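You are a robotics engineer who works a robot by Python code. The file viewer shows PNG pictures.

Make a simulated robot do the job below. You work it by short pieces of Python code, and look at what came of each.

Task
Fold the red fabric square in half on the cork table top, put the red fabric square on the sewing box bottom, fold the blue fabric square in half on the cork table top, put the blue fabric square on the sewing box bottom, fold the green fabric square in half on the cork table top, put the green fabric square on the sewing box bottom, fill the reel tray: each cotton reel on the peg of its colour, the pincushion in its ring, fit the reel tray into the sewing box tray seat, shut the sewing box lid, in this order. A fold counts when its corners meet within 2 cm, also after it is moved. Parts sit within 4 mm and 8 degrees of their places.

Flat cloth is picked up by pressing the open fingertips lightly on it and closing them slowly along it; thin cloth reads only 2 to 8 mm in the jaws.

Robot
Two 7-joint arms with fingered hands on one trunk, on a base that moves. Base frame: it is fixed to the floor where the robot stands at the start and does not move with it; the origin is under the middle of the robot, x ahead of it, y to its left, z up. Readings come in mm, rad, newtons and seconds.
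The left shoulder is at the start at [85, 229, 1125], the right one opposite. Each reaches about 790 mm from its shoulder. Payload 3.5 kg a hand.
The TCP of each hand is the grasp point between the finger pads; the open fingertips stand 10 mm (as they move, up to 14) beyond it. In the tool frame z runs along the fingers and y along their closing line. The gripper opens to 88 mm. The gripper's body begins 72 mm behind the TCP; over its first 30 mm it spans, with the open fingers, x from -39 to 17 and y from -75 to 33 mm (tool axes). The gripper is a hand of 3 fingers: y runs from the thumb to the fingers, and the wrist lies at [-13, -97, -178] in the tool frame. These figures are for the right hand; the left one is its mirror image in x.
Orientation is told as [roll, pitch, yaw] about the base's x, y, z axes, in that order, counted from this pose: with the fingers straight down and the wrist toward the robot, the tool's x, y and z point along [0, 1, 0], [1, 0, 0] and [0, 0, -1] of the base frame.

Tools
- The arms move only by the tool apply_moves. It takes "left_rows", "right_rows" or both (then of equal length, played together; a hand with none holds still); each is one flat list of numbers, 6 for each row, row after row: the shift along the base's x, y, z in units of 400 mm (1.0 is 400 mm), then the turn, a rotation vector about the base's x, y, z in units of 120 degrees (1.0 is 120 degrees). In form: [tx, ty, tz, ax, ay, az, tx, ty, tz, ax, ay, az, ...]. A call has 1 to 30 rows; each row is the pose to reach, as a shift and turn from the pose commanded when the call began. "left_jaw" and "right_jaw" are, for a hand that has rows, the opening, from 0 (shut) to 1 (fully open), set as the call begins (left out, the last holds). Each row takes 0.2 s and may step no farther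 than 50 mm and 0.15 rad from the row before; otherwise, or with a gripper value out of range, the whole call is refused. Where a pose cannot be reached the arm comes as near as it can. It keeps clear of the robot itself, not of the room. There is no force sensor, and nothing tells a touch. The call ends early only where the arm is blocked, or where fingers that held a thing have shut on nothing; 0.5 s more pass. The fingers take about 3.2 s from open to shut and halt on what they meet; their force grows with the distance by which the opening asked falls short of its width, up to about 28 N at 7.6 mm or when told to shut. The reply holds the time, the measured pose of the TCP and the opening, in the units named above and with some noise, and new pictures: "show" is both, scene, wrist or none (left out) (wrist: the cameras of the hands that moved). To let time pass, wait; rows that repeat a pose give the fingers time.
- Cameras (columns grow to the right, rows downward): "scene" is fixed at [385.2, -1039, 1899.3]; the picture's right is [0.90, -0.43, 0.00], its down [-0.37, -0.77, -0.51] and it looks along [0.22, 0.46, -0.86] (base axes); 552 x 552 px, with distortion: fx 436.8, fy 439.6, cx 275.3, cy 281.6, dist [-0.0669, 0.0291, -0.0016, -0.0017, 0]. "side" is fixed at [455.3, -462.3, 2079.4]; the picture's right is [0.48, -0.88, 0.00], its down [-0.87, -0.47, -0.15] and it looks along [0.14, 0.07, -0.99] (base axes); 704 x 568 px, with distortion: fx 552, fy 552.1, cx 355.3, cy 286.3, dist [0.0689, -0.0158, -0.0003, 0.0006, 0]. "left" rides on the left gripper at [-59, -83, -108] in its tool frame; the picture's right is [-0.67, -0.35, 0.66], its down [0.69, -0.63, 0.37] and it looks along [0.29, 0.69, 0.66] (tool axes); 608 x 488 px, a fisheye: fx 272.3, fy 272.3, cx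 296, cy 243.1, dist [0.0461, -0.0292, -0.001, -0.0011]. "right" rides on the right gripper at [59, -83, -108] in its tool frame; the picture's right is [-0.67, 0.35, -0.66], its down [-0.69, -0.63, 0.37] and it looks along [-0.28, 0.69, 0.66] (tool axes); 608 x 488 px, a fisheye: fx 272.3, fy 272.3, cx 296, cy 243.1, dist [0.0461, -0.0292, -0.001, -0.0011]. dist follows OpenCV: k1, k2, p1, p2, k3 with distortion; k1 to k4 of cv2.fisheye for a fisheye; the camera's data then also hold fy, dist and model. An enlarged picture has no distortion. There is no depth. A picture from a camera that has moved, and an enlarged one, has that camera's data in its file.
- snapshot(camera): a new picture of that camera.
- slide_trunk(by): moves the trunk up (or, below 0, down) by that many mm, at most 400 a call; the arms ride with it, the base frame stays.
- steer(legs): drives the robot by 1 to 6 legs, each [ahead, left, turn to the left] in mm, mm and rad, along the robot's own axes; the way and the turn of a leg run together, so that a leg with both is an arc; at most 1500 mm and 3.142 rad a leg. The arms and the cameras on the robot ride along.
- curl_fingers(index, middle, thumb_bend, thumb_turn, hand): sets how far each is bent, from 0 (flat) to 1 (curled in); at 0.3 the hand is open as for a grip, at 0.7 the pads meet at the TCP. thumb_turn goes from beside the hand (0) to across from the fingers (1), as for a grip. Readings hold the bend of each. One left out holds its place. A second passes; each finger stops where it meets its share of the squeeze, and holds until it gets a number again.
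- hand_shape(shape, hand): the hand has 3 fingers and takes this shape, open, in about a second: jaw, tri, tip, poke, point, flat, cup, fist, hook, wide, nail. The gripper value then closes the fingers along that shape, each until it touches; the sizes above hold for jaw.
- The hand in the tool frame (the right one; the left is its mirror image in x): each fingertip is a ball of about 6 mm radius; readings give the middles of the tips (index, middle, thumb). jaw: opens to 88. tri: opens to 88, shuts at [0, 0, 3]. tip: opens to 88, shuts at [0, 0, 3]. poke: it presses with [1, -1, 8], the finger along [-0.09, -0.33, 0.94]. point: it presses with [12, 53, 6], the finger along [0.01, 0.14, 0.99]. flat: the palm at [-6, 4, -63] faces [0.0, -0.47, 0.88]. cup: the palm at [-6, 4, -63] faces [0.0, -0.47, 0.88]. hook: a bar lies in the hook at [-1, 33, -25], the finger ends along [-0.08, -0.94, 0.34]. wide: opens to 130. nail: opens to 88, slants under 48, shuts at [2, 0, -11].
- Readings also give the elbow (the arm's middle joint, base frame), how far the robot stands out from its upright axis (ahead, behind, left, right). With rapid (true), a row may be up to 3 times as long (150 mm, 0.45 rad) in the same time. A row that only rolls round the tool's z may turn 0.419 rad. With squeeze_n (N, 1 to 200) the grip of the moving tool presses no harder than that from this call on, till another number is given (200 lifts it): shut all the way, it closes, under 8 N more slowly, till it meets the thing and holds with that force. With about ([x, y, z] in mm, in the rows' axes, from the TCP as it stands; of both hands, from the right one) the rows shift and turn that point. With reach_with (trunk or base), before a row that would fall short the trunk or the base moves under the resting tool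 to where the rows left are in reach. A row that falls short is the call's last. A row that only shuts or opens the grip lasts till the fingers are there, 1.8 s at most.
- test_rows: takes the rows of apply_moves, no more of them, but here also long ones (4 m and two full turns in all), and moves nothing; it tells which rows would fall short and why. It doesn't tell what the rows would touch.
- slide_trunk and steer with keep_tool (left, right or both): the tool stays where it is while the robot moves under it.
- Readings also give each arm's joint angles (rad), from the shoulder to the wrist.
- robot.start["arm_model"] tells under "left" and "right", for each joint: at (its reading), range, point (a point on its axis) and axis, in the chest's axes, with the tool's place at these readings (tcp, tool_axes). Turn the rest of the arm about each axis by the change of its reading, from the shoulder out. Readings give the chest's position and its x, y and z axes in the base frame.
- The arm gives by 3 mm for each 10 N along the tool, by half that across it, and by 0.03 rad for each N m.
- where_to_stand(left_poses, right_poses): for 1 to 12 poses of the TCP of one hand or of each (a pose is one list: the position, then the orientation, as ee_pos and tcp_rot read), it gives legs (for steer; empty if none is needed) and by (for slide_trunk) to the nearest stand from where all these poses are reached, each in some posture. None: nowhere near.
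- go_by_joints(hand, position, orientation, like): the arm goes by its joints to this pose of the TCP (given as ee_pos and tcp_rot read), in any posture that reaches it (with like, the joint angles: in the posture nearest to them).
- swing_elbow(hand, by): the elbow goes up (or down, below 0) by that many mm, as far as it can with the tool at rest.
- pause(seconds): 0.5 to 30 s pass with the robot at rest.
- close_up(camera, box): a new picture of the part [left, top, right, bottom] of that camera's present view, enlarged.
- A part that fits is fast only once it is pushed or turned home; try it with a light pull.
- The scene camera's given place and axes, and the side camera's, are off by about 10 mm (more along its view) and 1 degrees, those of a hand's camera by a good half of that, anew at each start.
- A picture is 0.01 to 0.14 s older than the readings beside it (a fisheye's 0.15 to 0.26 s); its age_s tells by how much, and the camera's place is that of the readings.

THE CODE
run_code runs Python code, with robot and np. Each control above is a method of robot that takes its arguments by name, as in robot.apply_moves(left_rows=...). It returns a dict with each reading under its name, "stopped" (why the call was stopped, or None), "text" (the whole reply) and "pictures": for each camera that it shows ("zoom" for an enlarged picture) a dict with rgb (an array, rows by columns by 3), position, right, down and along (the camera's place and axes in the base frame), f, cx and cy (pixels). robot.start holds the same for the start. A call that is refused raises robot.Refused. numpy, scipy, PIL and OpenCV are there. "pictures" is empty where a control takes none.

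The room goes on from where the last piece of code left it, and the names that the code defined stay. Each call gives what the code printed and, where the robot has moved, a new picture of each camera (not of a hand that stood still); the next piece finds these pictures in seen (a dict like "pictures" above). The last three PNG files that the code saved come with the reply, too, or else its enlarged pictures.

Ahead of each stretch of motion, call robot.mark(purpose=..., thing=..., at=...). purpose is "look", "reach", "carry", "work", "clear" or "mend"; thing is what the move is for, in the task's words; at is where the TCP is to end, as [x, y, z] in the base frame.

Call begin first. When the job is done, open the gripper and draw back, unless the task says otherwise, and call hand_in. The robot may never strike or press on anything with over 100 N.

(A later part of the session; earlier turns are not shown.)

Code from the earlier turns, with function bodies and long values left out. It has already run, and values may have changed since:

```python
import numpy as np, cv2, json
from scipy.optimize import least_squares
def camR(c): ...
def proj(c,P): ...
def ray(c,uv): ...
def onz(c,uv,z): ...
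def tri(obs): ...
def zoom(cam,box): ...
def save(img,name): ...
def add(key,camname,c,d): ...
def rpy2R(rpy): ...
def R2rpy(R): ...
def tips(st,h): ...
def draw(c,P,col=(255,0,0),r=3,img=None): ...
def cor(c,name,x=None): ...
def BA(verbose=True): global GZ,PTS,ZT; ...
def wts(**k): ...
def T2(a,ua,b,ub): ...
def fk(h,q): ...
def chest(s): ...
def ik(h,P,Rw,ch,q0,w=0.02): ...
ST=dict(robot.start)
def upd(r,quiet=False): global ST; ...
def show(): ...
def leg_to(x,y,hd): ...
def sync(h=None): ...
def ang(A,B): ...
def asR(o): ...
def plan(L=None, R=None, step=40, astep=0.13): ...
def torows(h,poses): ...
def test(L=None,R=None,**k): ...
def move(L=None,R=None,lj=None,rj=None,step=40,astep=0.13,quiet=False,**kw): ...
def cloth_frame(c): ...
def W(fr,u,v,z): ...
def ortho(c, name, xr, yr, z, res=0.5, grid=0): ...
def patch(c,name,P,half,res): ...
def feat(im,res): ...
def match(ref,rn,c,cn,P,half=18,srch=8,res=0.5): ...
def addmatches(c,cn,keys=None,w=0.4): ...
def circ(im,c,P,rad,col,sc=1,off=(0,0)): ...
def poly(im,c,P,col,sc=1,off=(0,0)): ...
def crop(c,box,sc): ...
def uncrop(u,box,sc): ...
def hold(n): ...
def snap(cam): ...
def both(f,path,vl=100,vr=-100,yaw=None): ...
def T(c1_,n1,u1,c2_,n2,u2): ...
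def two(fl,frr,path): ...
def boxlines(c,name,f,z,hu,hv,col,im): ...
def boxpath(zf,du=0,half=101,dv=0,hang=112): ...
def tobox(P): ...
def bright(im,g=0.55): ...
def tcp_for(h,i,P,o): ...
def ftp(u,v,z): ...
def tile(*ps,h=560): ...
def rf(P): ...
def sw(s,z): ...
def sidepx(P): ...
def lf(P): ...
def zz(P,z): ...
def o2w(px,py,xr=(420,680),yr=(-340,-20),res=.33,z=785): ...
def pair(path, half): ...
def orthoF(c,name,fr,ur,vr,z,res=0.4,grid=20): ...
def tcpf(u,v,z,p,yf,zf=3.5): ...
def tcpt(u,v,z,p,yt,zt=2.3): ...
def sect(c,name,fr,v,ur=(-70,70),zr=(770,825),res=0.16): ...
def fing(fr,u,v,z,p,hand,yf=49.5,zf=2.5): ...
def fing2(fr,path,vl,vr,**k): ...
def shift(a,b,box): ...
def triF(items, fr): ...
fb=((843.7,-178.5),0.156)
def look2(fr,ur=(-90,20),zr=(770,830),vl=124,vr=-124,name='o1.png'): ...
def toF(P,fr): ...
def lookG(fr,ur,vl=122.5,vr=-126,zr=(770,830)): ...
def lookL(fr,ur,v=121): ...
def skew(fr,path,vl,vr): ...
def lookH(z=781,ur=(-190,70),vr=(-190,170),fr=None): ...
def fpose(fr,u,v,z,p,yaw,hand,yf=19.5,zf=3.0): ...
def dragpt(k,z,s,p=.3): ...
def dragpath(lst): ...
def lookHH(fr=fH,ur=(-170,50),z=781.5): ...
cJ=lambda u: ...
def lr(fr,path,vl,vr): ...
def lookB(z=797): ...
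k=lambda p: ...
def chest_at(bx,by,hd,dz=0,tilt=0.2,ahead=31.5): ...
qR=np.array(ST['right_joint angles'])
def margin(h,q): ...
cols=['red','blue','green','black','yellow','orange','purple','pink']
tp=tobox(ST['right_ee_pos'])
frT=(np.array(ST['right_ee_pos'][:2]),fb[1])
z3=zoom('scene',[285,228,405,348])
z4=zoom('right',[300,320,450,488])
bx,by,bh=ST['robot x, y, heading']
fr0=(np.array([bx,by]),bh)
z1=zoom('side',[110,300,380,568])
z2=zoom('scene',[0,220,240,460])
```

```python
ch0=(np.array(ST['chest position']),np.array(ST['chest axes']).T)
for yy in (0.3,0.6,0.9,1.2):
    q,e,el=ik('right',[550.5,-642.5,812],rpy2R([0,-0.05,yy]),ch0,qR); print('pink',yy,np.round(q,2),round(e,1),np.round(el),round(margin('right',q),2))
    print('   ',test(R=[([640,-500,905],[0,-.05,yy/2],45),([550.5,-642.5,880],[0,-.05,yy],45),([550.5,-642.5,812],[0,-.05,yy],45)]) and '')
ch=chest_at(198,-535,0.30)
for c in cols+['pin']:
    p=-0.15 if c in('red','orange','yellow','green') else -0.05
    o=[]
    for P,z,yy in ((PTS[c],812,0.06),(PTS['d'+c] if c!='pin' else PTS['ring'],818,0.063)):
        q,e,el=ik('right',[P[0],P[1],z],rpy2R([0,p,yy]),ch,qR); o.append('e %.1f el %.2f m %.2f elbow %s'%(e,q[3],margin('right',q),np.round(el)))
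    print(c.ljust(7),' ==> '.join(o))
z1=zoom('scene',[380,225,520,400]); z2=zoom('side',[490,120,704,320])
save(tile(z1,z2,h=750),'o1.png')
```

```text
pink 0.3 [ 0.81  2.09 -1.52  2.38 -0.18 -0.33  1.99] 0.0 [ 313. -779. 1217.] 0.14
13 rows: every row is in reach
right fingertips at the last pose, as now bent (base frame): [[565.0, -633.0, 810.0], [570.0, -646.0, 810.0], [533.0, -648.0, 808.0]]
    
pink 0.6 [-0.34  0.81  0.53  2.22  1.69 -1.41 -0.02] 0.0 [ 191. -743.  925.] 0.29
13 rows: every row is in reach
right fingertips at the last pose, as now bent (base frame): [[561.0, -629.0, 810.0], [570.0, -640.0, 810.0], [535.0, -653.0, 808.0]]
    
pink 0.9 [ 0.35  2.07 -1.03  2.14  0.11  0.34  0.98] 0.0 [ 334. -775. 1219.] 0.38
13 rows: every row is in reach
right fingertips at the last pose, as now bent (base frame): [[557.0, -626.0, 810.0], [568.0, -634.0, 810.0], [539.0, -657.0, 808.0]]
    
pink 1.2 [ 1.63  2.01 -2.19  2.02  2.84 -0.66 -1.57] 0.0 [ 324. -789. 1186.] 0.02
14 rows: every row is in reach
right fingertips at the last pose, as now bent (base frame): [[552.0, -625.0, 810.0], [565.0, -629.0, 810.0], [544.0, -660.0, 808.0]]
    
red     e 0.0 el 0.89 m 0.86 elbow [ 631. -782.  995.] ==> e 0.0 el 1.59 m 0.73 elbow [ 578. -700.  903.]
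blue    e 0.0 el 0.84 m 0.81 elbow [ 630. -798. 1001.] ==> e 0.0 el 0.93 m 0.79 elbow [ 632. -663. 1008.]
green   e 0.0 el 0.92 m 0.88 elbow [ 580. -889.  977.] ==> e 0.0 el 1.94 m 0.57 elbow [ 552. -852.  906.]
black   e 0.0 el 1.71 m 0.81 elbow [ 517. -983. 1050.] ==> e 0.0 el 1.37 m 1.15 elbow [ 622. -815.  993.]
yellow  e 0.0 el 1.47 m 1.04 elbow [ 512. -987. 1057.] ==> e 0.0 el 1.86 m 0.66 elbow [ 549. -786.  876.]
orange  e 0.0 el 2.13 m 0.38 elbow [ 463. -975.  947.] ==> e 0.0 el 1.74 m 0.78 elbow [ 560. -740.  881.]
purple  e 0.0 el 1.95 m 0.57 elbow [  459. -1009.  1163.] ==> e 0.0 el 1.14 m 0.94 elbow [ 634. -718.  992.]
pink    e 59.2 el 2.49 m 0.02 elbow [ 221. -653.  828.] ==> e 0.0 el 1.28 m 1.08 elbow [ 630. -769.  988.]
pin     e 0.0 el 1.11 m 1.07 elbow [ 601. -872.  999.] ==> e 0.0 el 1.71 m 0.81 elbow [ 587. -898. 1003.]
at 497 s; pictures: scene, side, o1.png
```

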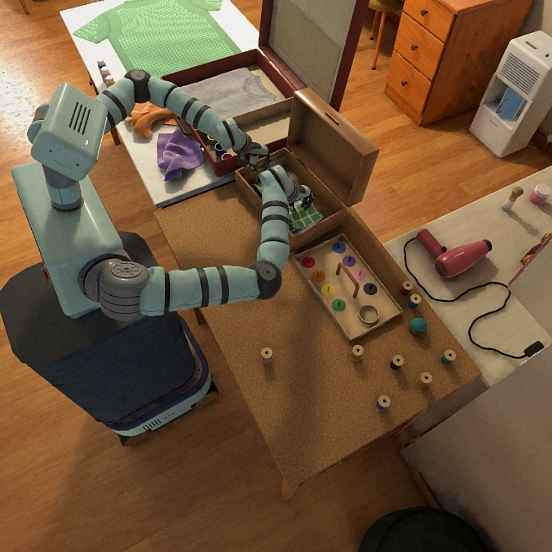

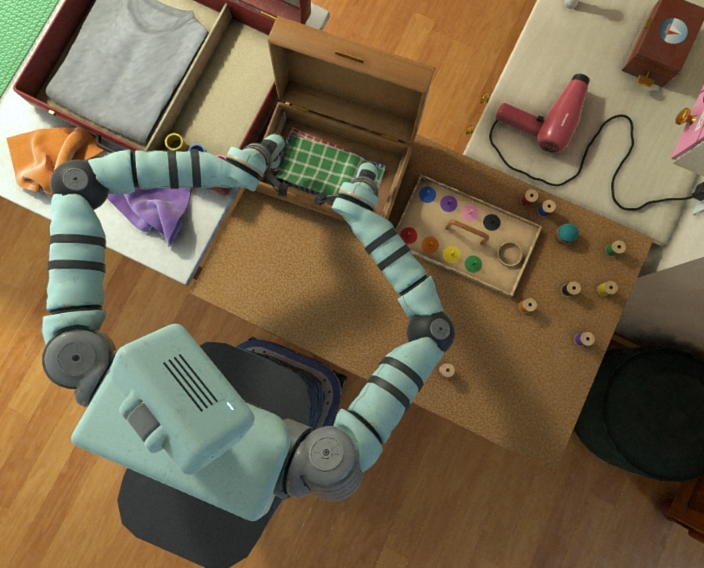

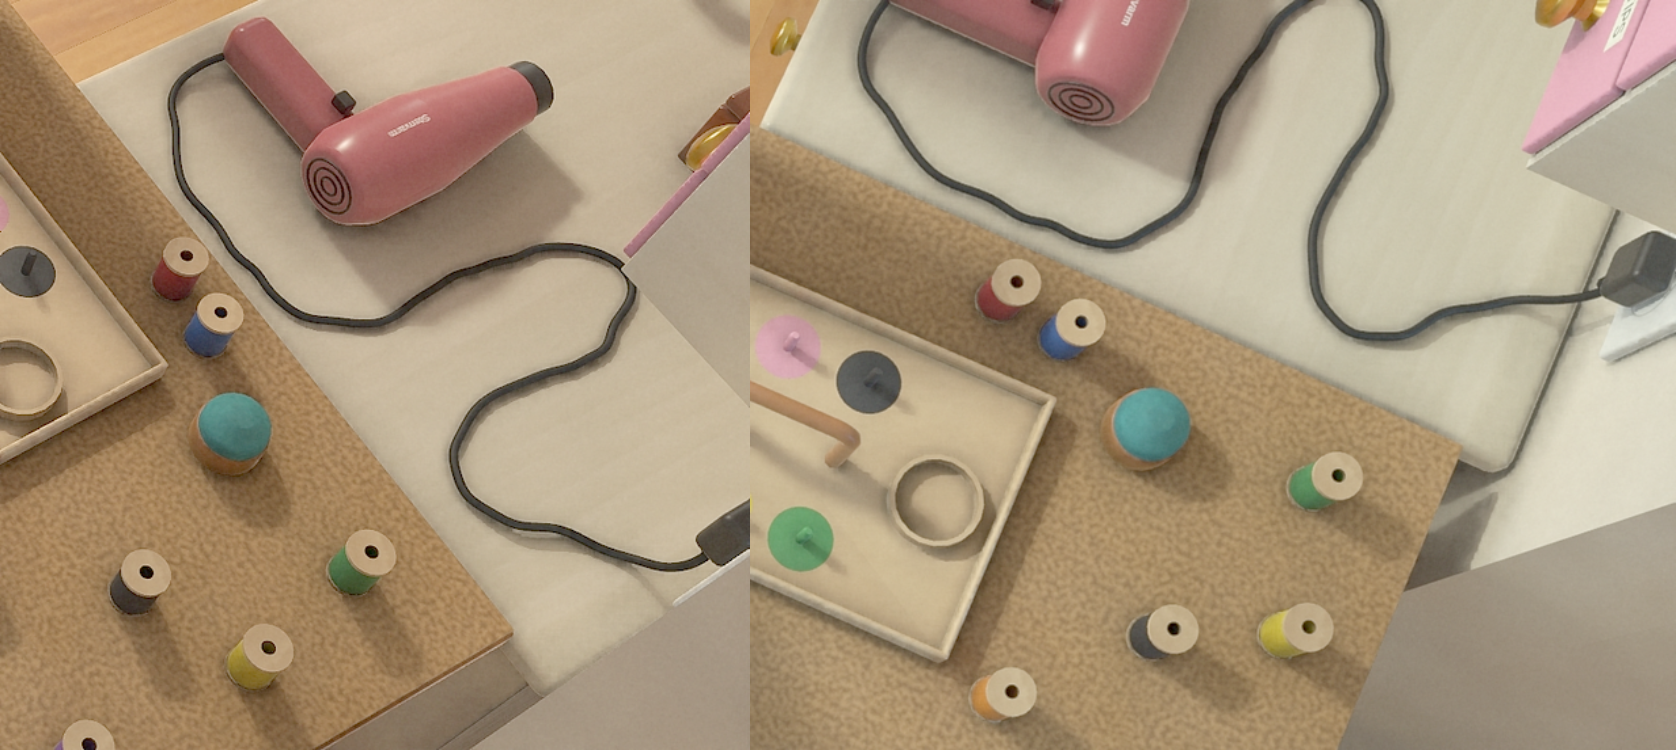

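```python
from scipy.optimize import minimize
from scipy.ndimage import map_coordinates, gaussian_filter
def zoomat(cam,P,half,base=None):
    c=cor(base if base is not None else snap(cam),cam); uv=proj(c,np.array(P,float)[None])[0]
    H_,W_=c['rgb'].shape[:2]
    x0=int(np.clip(uv[0]-half,0,W_-2*half)); y0=int(np.clip(uv[1]-half,0,H_-2*half))
    return zoom(cam,[x0,y0,x0+2*half,y0+2*half])
def prep(p,s=1.0):
    im=p['rgb'].astype(float); return [gaussian_filter(np.log(im[...,i]+12),s) for i in range(3)]
def samp(ims,uv): return np.stack([map_coordinates(i,[uv[:,1],uv[:,0]],order=1,mode='nearest') for i in ims],1)
ANG=np.linspace(0,2*np.pi,90,endpoint=False)
def cscore(ims,cc,c,r,d=0.35,ang=ANG,ax=None):
    e=np.c_[np.cos(ang),np.sin(ang),0*ang]
    if ax is not None: e=e@ax.T
    a=samp(ims,proj(cc,c+(r-d)*e)); b=samp(ims,proj(cc,c+(r+d)*e))
    return np.mean(np.sqrt(np.minimum(np.linalg.norm(a-b,axis=1),0.35)))
def fitc(views,c0,r0,free=('x','y','r'),rng=3.0,d=0.35,ang=ANG,st=0.75):
    V_=[(prep(p),cor(p,n)) for p,n in views]; c0=np.array(c0,float)
    def un(x):
        q=dict(zip(free,x)); return c0+[q.get('x',0),q.get('y',0),q.get('z',0)], r0+q.get('r',0)
    def f(x,dd=d):
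        c,r=un(x); return -sum(cscore(i,cc,c,r,dd,ang) for i,cc in V_)/len(V_)
    g=np.arange(-rng,rng+.01,st)
    best=min(((f([a,b]+[0]*(len(free)-2),max(d,st*.8)),a,b) for a in g for b in g))
    x0=np.array([best[1],best[2]]+[0]*(len(free)-2),float)
    s=minimize(f,x0,method='Nelder-Mead',options=dict(initial_simplex=np.vstack([x0,x0+0.5*np.eye(len(free))]),xatol=.02,fatol=1e-4))
    c,r=un(s.x); return c,r,-s.fun
def drawc(p,n,circles,h=400):
    im=np.ascontiguousarray(bright(p['rgb']).astype(np.uint8)); cc=cor(p,n)
    for c,r in circles:
        uv=proj(cc,np.array(c)+r*np.c_[np.cos(ANG),np.sin(ANG),0*ANG])
        for a in uv[::2]: cv2.circle(im,(int(round(a[0])),int(round(a[1]))),1,(0,255,255),-1)
    return cv2.resize(im,(int(im.shape[1]*h/im.shape[0]),h))
sS=snap('side'); sC=snap('scene'); RE={}; ims=[]
for c in cols:
    a=zoomat('side',PTS[c],16,sS); b=zoomat('scene',PTS[c],16,sC)
    ca,ra,s1=fitc([(a,'side')],PTS[c],14.5,d=.6); cb,rb,s2=fitc([(b,'scene')],PTS[c],14.5,d=.6)
    P,res=tri([(cor(a,'side'),proj(cor(a,'side'),ca[None])[0]),(cor(b,'scene'),proj(cor(b,'scene'),cb[None])[0])])
    RE[c]=(ca+cb)/2; print(c.ljust(7),np.round(ca[:2],1),np.round(cb[:2],1),'r',round(ra,1),round(rb,1),'tri',np.round(P,1),res)
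    ims.append(np.vstack([drawc(a,'side',[(ca,ra)],220),drawc(b,'scene',[(cb,rb)],220)]))
save(np.hstack(ims),'o1.png'); ims=[]; PG={}
for c in cols:
    a=zoomat('side',PTS['d'+c],16,sS); b=zoomat('scene',PTS['d'+c],16,sC)
    ca,ra,s1=fitc([(a,'side')],PTS['d'+c],20,d=.6); cb,rb,s2=fitc([(b,'scene')],PTS['d'+c],20,d=.6)
    P,res=tri([(cor(a,'side'),proj(cor(a,'side'),ca[None])[0]),(cor(b,'scene'),proj(cor(b,'scene'),cb[None])[0])])
    PG[c]=(ca+cb)/2; print('d'+c.ljust(7),np.round(ca[:2],1),np.round(cb[:2],1),'r',round(ra,1),round(rb,1),'tri',np.round(P,1),res)
    ims.append(np.vstack([drawc(a,'side',[(ca,ra)],220),drawc(b,'scene',[(cb,rb)],220)]))
save(np.hstack(ims),'o2.png')
```

```text
red     [1006.  -629.5] [1006.2 -629.8] r 15.4 15.3 tri [1006.3 -629.6  821. ] [0.14 0.14]
Traceback (most recent call last):
  File "code221", line 41, in <module>
    ims.append(np.vstack([drawc(a,'side',[(ca,ra)],220),drawc(b,'scene',[(cb,rb)],220)]))
               ~~~~~~~~~^^^^^^^^^^^^^^^^^^^^^^^^^^^^^^^^^^^^^^^^^^^^^^^^^^^^^^^^^^^^^^^^
ValueError: all the input array dimensions except for the concatenation axis must match exactly, but along dimension 1, the array at index 0 has size 271 and the array at index 1 has size 220
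at 497 s; pictures: 963_zoom.png, 964_zoom.png
```

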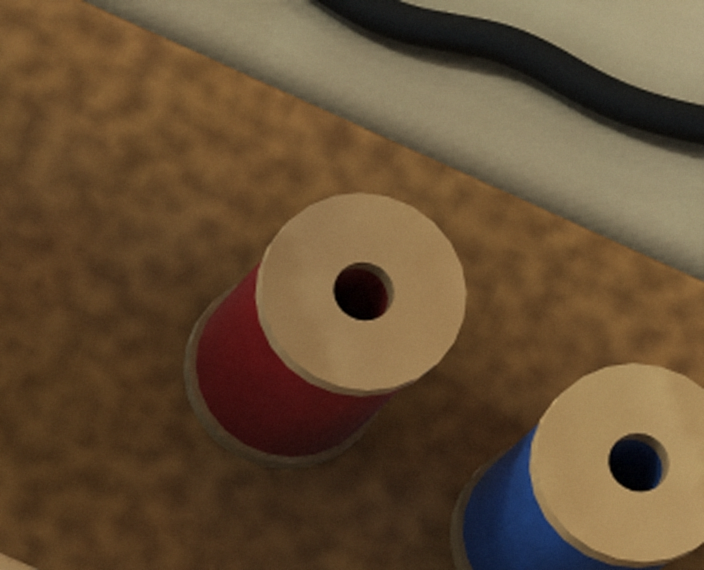

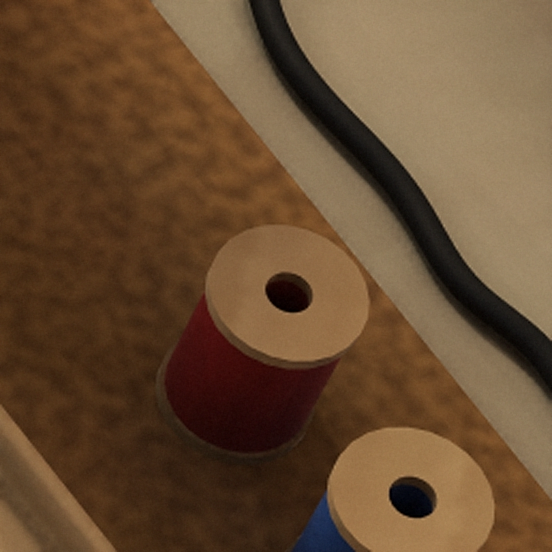

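```python
def drawc(p,n,circles,h=400,pts=()):
    im=np.ascontiguousarray(bright(p['rgb']).astype(np.uint8)); cc=cor(p,n)
    for c,r in circles:
        uv=proj(cc,np.array(c)+r*np.c_[np.cos(ANG),np.sin(ANG),0*ANG])
        for a in uv[::2]: cv2.circle(im,(int(round(a[0])),int(round(a[1]))),1,(0,255,255),-1)
    for P in pts:
        a=proj(cc,np.array(P,float)[None])[0]; cv2.drawMarker(im,(int(round(a[0])),int(round(a[1]))),(255,0,255),cv2.MARKER_CROSS,12,1)
    H_,W_=im.shape[:2]; m=min(H_,W_); im=im[(H_-m)//2:(H_-m)//2+m,(W_-m)//2:(W_-m)//2+m]
    return cv2.resize(im,(h,h),interpolation=cv2.INTER_AREA)
ims=[]
for c in cols:
    a=zoomat('side',PTS[c],16,sS); b=zoomat('scene',PTS[c],16,sC)
    ca,ra,s1=fitc([(a,'side')],PTS[c],4.5,d=.4,rng=1.5,st=.5); cb,rb,s2=fitc([(b,'scene')],PTS[c],4.5,d=.4,rng=1.5,st=.5)
    P,res=tri([(cor(a,'side'),proj(cor(a,'side'),ca[None])[0]),(cor(b,'scene'),proj(cor(b,'scene'),cb[None])[0])])
    RE[c]=(ca+cb)/2; print(c.ljust(7),np.round(ca[:2],1),np.round(cb[:2],1),'r',round(ra,1),round(rb,1),'tri',np.round(P,1),res)
    ims.append(np.vstack([drawc(a,'side',[(ca,ra),(ca,15.2)],220),drawc(b,'scene',[(cb,rb),(cb,15.2)],220)]))
save(np.hstack(ims),'o1.png'); ims=[]; PG={}
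for c in cols:
    a=zoomat('side',PTS['d'+c],16,sS); b=zoomat('scene',PTS['d'+c],16,sC)
    ca,ra,s1=fitc([(a,'side')],PTS['d'+c],20,d=.6); cb,rb,s2=fitc([(b,'scene')],PTS['d'+c],20,d=.6)
    P,res=tri([(cor(a,'side'),proj(cor(a,'side'),ca[None])[0]),(cor(b,'scene'),proj(cor(b,'scene'),cb[None])[0])])
    PG[c]=(ca+cb)/2; print('d'+c.ljust(7),np.round(ca[:2],1),np.round(cb[:2],1),'r',round(ra,1),round(rb,1),'tri',np.round(P,1),res)
    ims.append(np.vstack([drawc(a,'side',[(ca,ra)],220,[ca+[0,0,25]]),drawc(b,'scene',[(cb,rb)],220,[cb+[0,0,25]])]))
save(np.hstack(ims),'o2.png')
```

```text
red     [1006.3 -629.7] [1005.8 -629.7] r 4.5 4.5 tri [1006.1 -629.7  821.3] [0.22 0.22]
blue    [1002.2 -676.3] [1001.7 -676.3] r 4.5 4.5 tri [1002.1 -676.3  821.3] [0.22 0.22]
green   [ 988.7 -857.7] [ 988.7 -857.7] r 4.5 4.5 tri [ 988.7 -857.7  821.4] [0. 0.]
black   [ 853.8 -809.2] [ 853.8 -809.2] r 4.5 4.5 tri [ 853.8 -809.2  821.4] [0. 0.]
yellow  [ 894.  -880.8] [ 894.  -881.3] r 4.5 4.5 tri [ 894.4 -881.1  820.4] [0.06 0.06]
orange  [ 772.  -738.8] [ 772.  -739.3] r 4.5 4.5 tri [ 772.4 -739.   820.5] [0.05 0.05]
purple  [ 763.4 -884.8] [ 763.4 -884.8] r 4.5 4.5 tri [ 763.4 -884.8  821.4] [0. 0.]
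pink    [ 550.5 -642.5] [ 550.5 -643.5] r 4.5 4.5 tri [ 550.8 -642.8  819.5] [0.08 0.08]
dred     [ 795.  -420.3] [ 793.5 -419.1] r 20.4 20.8 tri [ 793.7 -420.2  787.6] [0.79 0.79]
dblue    [ 905.8 -411.8] [ 905.5 -411.9] r 21.2 21.3 tri [ 905.7 -411.8  785.6] [0.13 0.13]
dgreen   [ 805.6 -587.5] [ 805.  -586.8] r 21.0 21.1 tri [ 804.9 -587.3  787. ] [0.37 0.37]
dblack   [ 916.8 -579.8] [ 917.3 -579.4] r 21.1 20.5 tri [ 916.7 -579.8  786.7] [0.2 0.2]
dyellow  [ 801.6 -531.3] [ 801.8 -531.2] r 20.6 20.8 tri [ 801.6 -531.3  786. ] [0.07 0.07]
dorange  [ 798.1 -475.6] [ 797.7 -475.6] r 21.1 21.0 tri [ 798.  -475.6  785.7] [0.17 0.17]
dpurple  [ 910.  -467.7] [ 910.1 -467.6] r 20.9 20.8 tri [ 910.  -467.7  786. ] [0.03 0.03]
dpink    [ 913.6 -523.8] [ 913.6 -523.4] r 21.0 20.8 tri [ 913.3 -523.8  786.6] [0.04 0.04]
at 497 s; pictures: o1.png, o2.png
```

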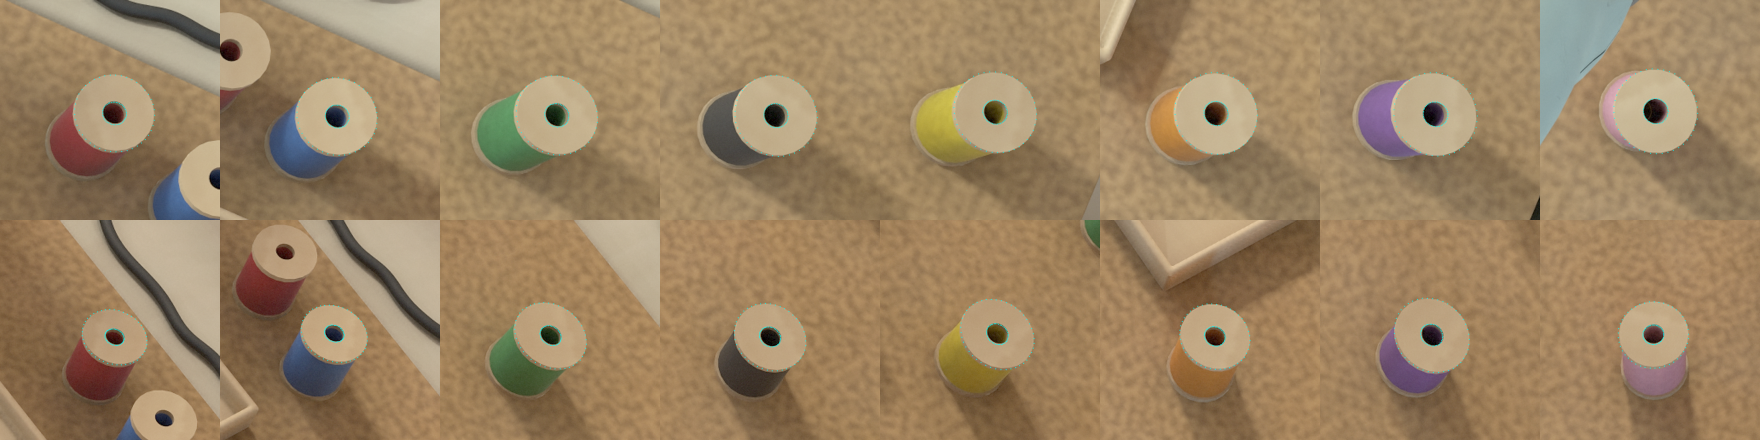

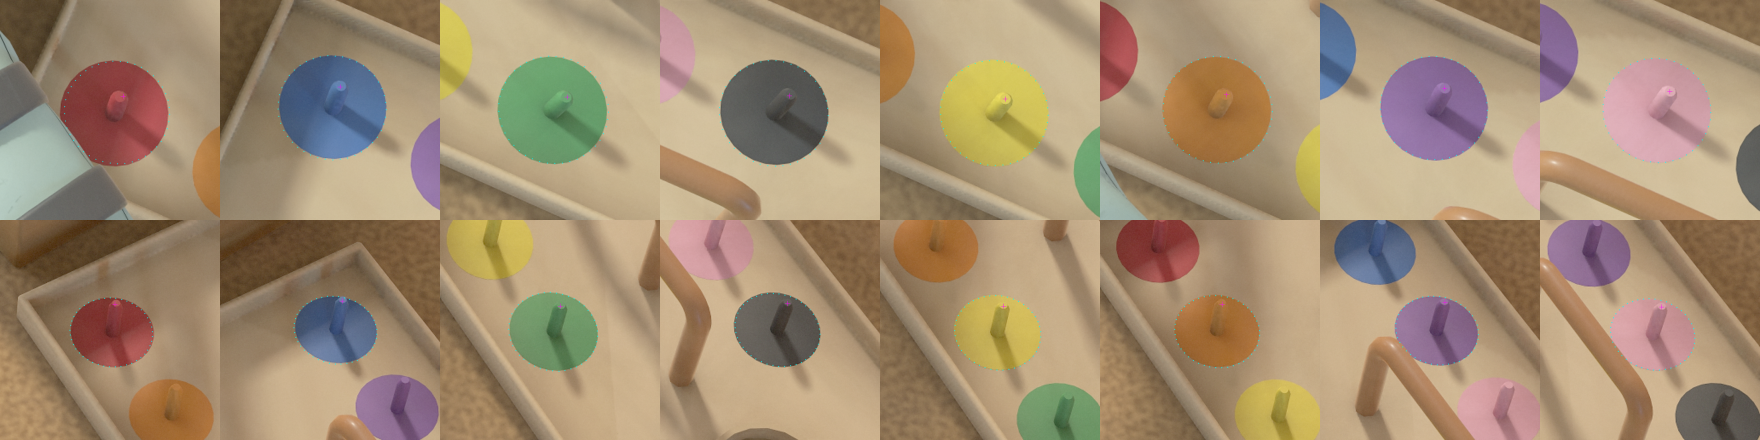

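```python
# rigid grid for the pegs
gi={'red':(-1,2),'orange':(-1,1),'yellow':(-1,0),'green':(-1,-1),'blue':(1,2),'purple':(1,1),'pink':(1,0),'black':(1,-1)}
def gfit(x): 
    Rz=np.array([[np.cos(x[2]),-np.sin(x[2])],[np.sin(x[2]),np.cos(x[2])]])
    return {c:x[:2]+Rz@np.array([a*x[3],b*x[4]]) for c,(a,b) in gi.items()}
s=least_squares(lambda x:np.concatenate([gfit(x)[c]-PG[c][:2] for c in gi]),[857,-527,.065,56,56]); print(s.x,np.abs(s.fun).max())
PEG={c:np.r_[v,785.9] for c,v in gfit(s.x).items()}; TY=s.x[2]
def rel(P,stand):
    return toF(P,(np.array(stand[:2]),stand[2]))
SP=(60,-500,0.10); SB=(198,-535,0.30)
robot.mark(purpose="reach", thing="pink cotton reel", at=[550.5,-642.8,814])
d=rel(RE['pink'],SP)
move(L=[(W(fb,-70,110,905),[0,0,fb[1]],25),(W(fr0,490,170,915),[0,0,bh],30)],
     R=[(W(fb,-70,-110,900),[0,0,fb[1]],25),(W(fr0,d[0],d[1],885),[0,-.05,bh],30)],rj=.58,quiet=True)
upd(robot.steer(legs=[leg_to(*SP)])); sync()
hR=snap('right')
a=zoomat('right',RE['pink'],40,hR)
ca,ra,s1=fitc([(a,'right')],RE['pink'],15.2,d=.3,rng=3,st=.5); print(ca,ra,s1)
save(drawc(a,'right',[(ca,ra),(ca,4.5),(ca-[0,0,42],ra)],600),'o1.png')
```

```text
[ 857.58 -527.48    0.07   56.03   55.98] 0.3491258746572612
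left err [ 0.76  0.04 -0.8 ] ang 0.006
right err [-0.11  0.01 -0.6 ] ang 0.006
MSG ["left joints allow a turn about the tool's z of: [2.443, -1.571]", "right joints allow a turn about the tool's z of: [0.698, -2.967]"]
left [533.4, -284.2, 915.5] [0.0, -0.002, 0.096] open 19.9 q [ 1.73  1.25 -1.55  2.25  1.35 -1.44  1.99] el [319.0, -27.0, 1173.0] tips [[-4.7, 15.5, 3.5], [9.1, 15.6, 2.7], [0.4, -17.2, 1.5]]
right [550.0, -645.7, 885.1] [0.004, -0.052, 0.098] open 50.5 q [ 1.08  1.22 -0.94  2.33  1.24 -1.71  1.87] el [368.0, -945.0, 1058.0] tips [[4.9, 30.7, 3.0], [-9.4, 31.4, 3.4], [0.5, -32.0, 3.2]]
t 501.9 base [59.6, -494.7, 0.091] chest [90.2, -493.8, 1102.7] [ 0.98  0.09 -0.2 ] [-182.0, 272.0]
[ 548.86 -645.34  821.43] 14.901467758885202 0.5602566065520449
at 502 s; pictures: scene, right, left, side, o1.png
```

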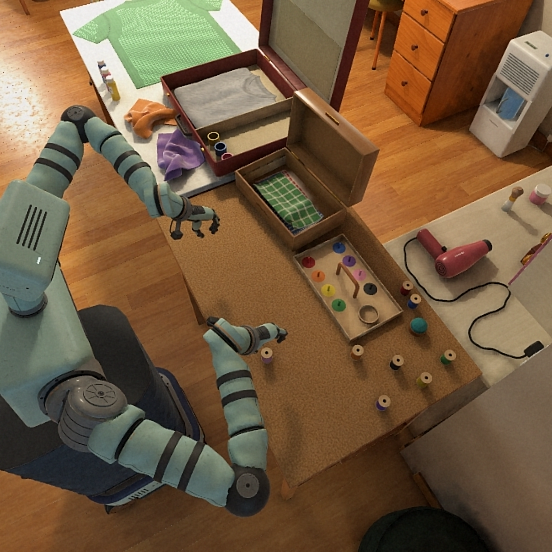

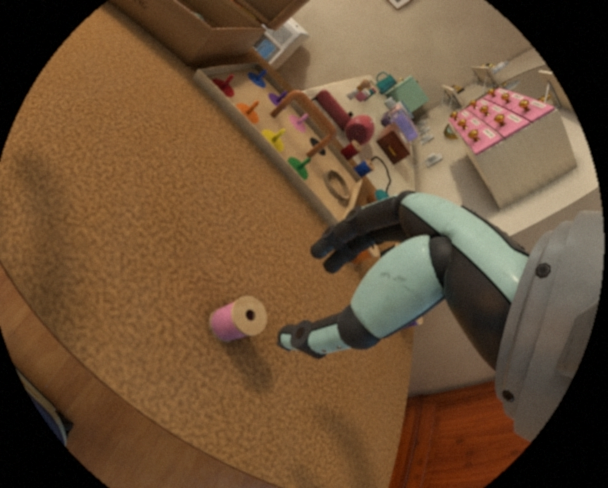

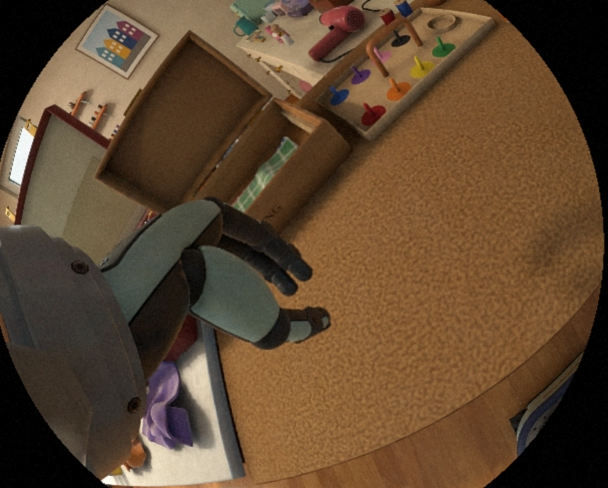

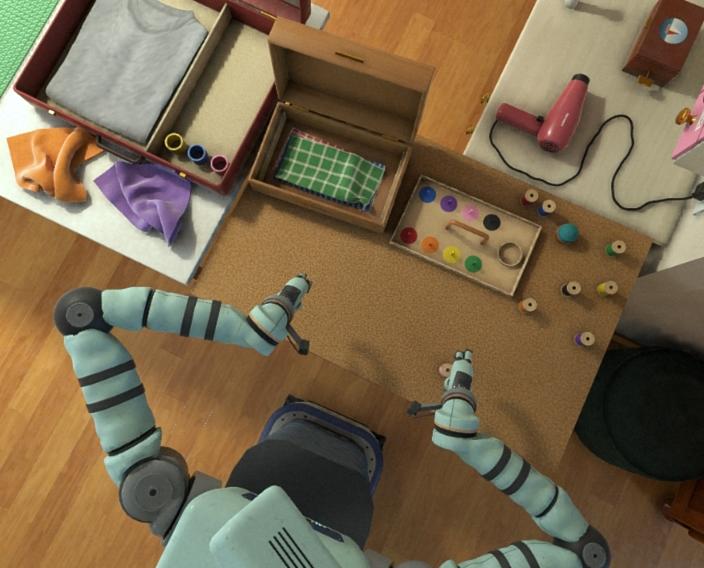

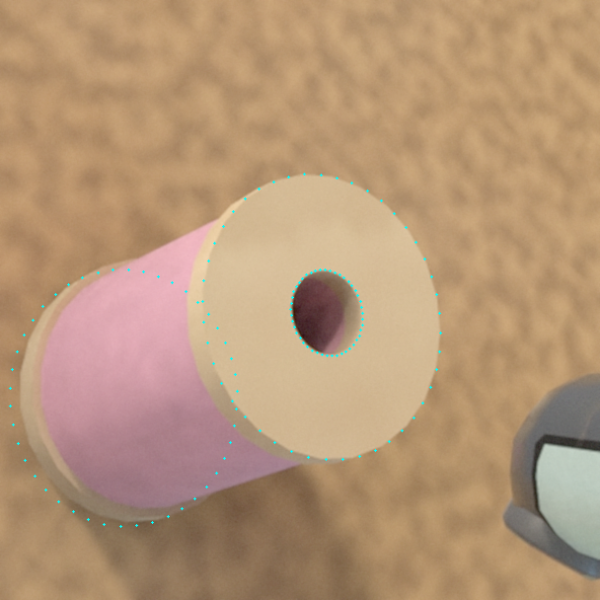

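```python
def drawtips(p,n,h_='right',hh=450):
    im=np.ascontiguousarray(bright(p['rgb']).astype(np.uint8)); cc=cor(p,n)
    for t in tips(ST,h_):
        d=t-cc['position']; d/=np.linalg.norm(d); e1=np.cross(d,[0,0,1]); e1/=np.linalg.norm(e1); e2=np.cross(d,e1)
        uv=proj(cc,t+6*(np.outer(np.cos(ANG),e1)+np.outer(np.sin(ANG),e2)))
        for a in uv[::3]: cv2.circle(im,(int(round(a[0])),int(round(a[1]))),1,(0,255,255),-1)
    return cv2.resize(im,(int(im.shape[1]*hh/im.shape[0]),hh))
P=np.array(ST['right_ee_pos'])
a1=zoomat('right',P,65,hR); a2=zoomat('scene',P,24); a3=zoomat('left',P,40); a4=zoomat('side',P,26)
save(np.hstack([drawtips(a1,'right'),drawtips(a2,'scene'),drawtips(a3,'left'),drawtips(a4,'side')]),'o1.png')
a5=zoomat('left',RE['pink']-[0,0,20],22); a6=zoomat('scene',RE['pink']-[0,0,20],16)
save(np.hstack([drawc(x,n,[(RE['pink'],15),(RE['pink']-[0,0,42],15)],500) for x,n in ((a,'right'),(a5,'left'),(a6,'scene'))]),'o2.png')
```

```text
at 502 s; pictures: o1.png, o2.png
```

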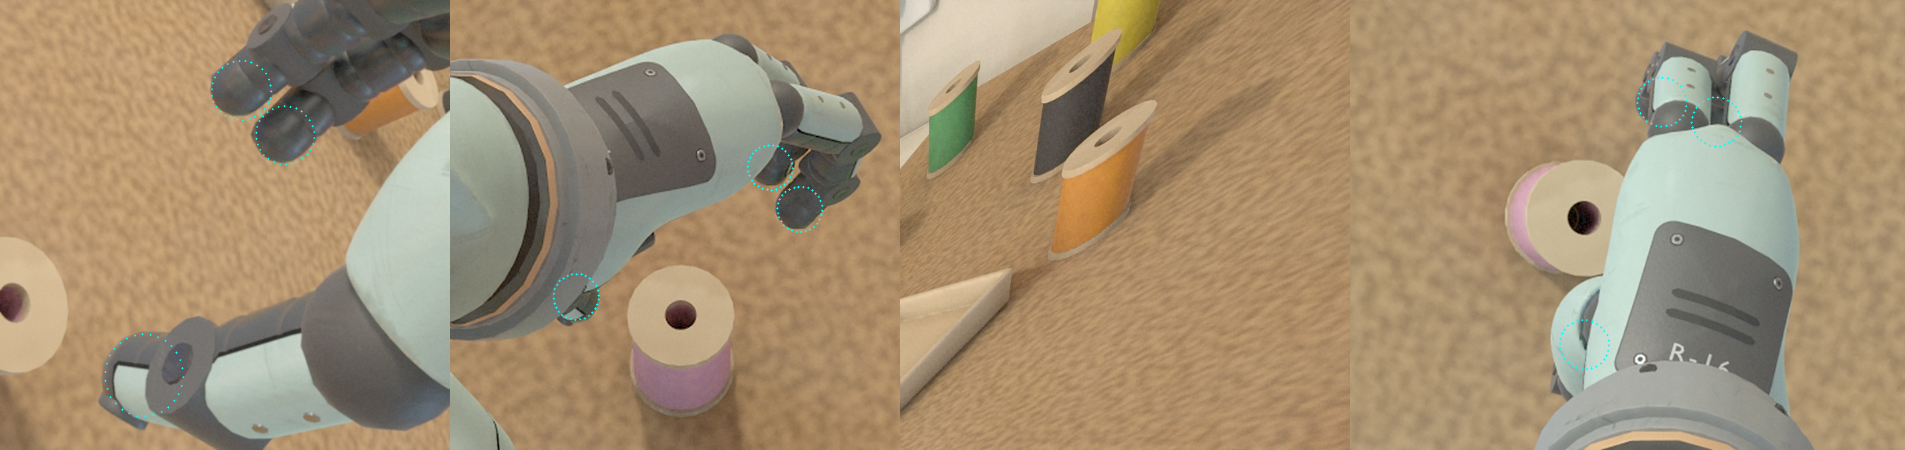

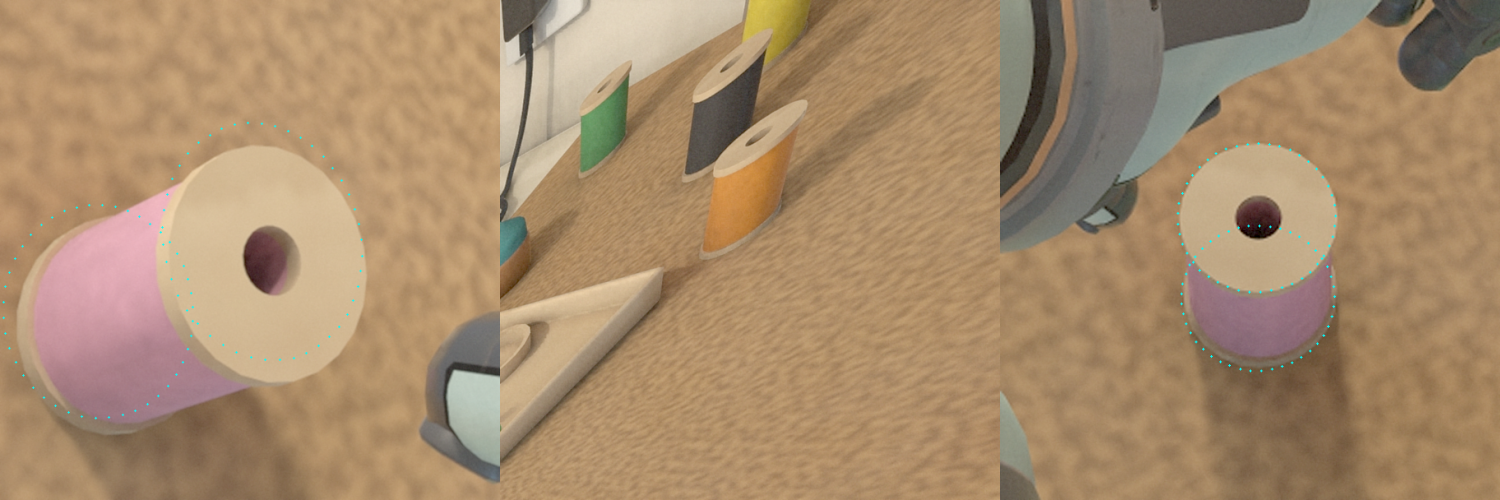

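```python
def gpose(P,z,p,yaw):
    o_=[0,p,yaw]; Rw=rpy2R(o_)
    c=np.array([P[0],P[1],z]); d=Rw@np.array([-1.3,0,3.0]); c[:2]-=d[:2]; return c,o_
Pp=np.array([550.0,-644.0])
move(R=[(*gpose(Pp,835,-.05,.095),25),(*gpose(Pp,813.5,-.05,.095),11)],quiet=True)
def shut(n=2,jaw=0,sq=10,h='right'):
    r=upd(robot.apply_moves(**{h+'_rows':[0.0]*6*n,h+'_jaw':float(jaw)},squeeze_n=sq),quiet=True)
    if r.get('stopped'): print(r['stopped']); sync()
    print('opening',ST[h+'_opening'],ST[h+'_fingertips'],'t',ST['t'])
shut(1)
g0=dict(pos=np.array(ST['right_ee_pos']),rot=np.array(ST['right_tcp_rot']))
a0=zoom('right',[215,215,385,385])
robot.mark(purpose="carry", thing="pink cotton reel", at=[float(PEG['pink'][0]),float(PEG['pink'][1]),820])
move(R=[(*gpose(Pp,825,-.05,.095),12),(*gpose(Pp,895,-.05,.095),35)],quiet=True)
a1=zoom('right',[215,215,385,385])
print(ST['right_opening'],ST['right_fingertips'])
save(tile(a0,a1),'o1.png')
```

```text
right err [ 0.47  0.62 -0.2 ] ang 0.004
MSG ["right joints allow a turn about the tool's z of: [0.698, -5.411]"]
opening 20.9 [[4.5, 15.1, 2.7], [-9.7, 16.2, 3.3], [0.0, -20.5, 3.0]] t 505.1
right err [0.37 1.62 0.2 ] ang 0.004
MSG ["right joints allow a turn about the tool's z of: [0.698, -2.793]"]
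20.5 [[4.5, 15.1, 2.7], [-10.2, 14.7, 3.0], [0.0, -20.5, 3.0]]
at 506 s; pictures: scene, right, side, o1.png
```

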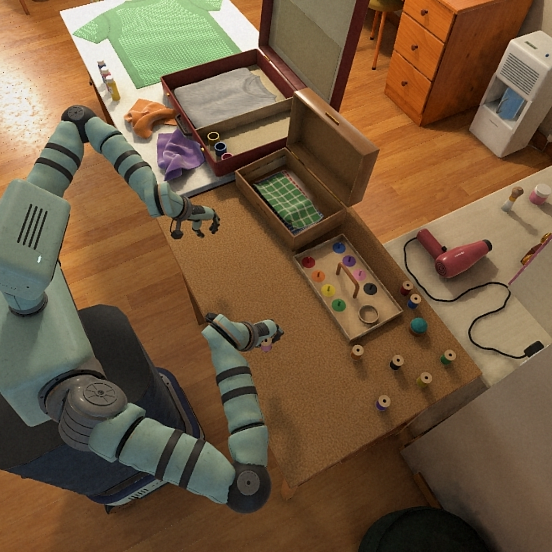

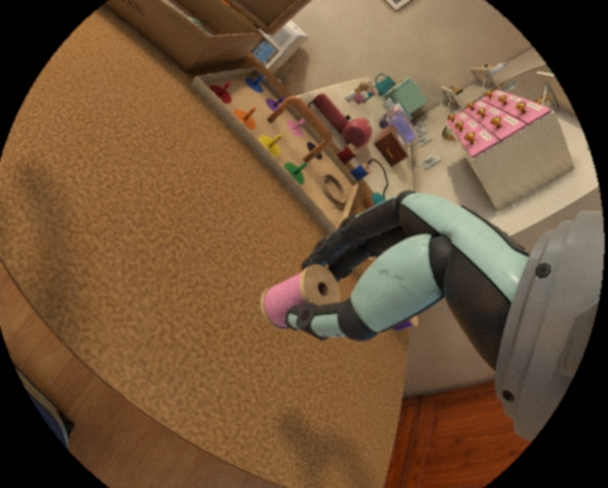

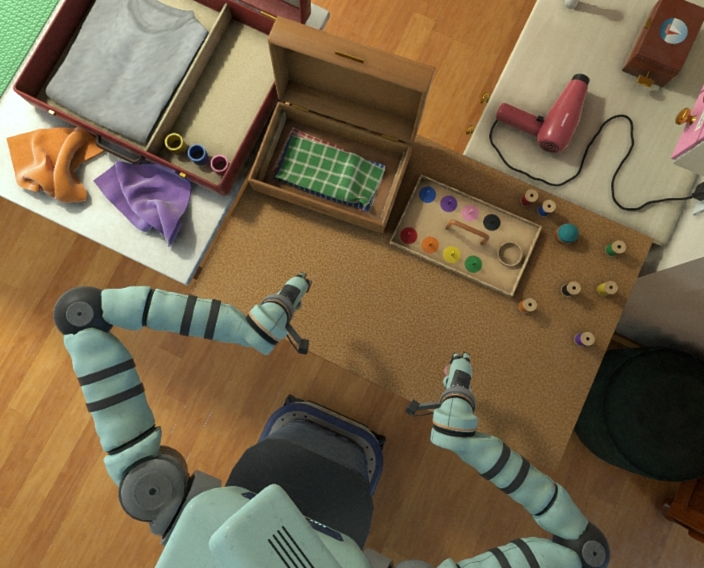

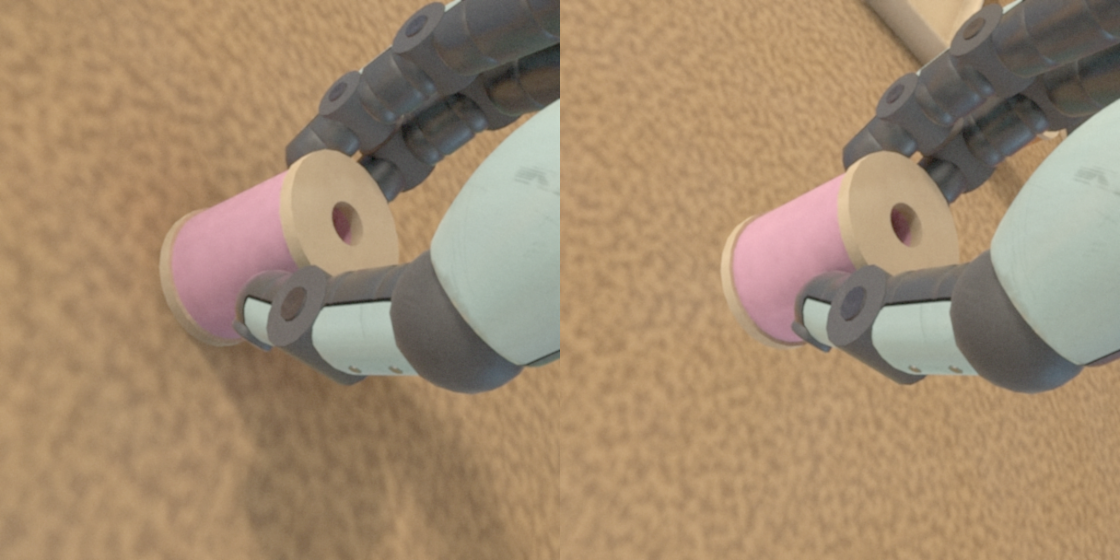

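```python
upd(robot.steer(legs=[leg_to(*SB)])); sync()
YW=0.065
def ppose(c,z,p,off=(0,0),hold=(-1.3,-1.5),dz=34.3):
    # TCP pose that puts the reel's bottom centre over the peg, bottom at height z
    o_=[0,p,YW]; t=np.array([PEG[c][0]+off[0],PEG[c][1]+off[1],z+dz])
    d=rpy2R(o_)@np.array([hold[0],hold[1],3.0]); t[:2]-=d[:2]; return t,o_
P1,o1_=ppose('pink',862,-.05); P2,_=ppose('pink',820,-.05)
move(R=[(P1+[-25,-5,0],o1_,40),(P1+[0,0,-18],o1_,25),(P2,o1_,14)],quiet=True)
hR=snap('right')
a1=zoom('right',[200,225,350,375]); a2=zoomat('scene',PEG['pink']+[0,0,35],26); a3=zoomat('left',PEG['pink']+[0,0,35],26)
save(tile(a1,a2,a3),'o1.png')
```

```text
left [619.8, -238.4, 914.9] [-0.002, -0.002, 0.288] open 19.9 q [ 1.73  1.25 -1.55  2.25  1.35 -1.44  1.99] el [361.0, -28.0, 1173.0] tips [[-4.7, 15.5, 3.5], [9.1, 15.6, 2.7], [0.4, -17.2, 1.5]]
right [703.7, -587.5, 895.1] [0.002, -0.051, 0.288] open 19.6 q [ 1.09  1.22 -0.91  2.34  1.29 -1.74  1.88] el [585.0, -918.0, 1060.0] tips [[4.5, 15.1, 2.7], [-10.2, 14.7, 3.0], [0.0, -20.5, 3.0]]
t 508.2 base [191.2, -538.1, 0.281] chest [224.9, -528.0, 1102.6] [ 0.94  0.27 -0.2 ] [-182.0, 272.0]
right err [ 0.25  0.3  -0.3 ] ang 0.002
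MSG ["right joints allow a turn about the tool's z of: [1.047, -1.396]"]
at 511 s; pictures: scene, right, left, side, o1.png
```

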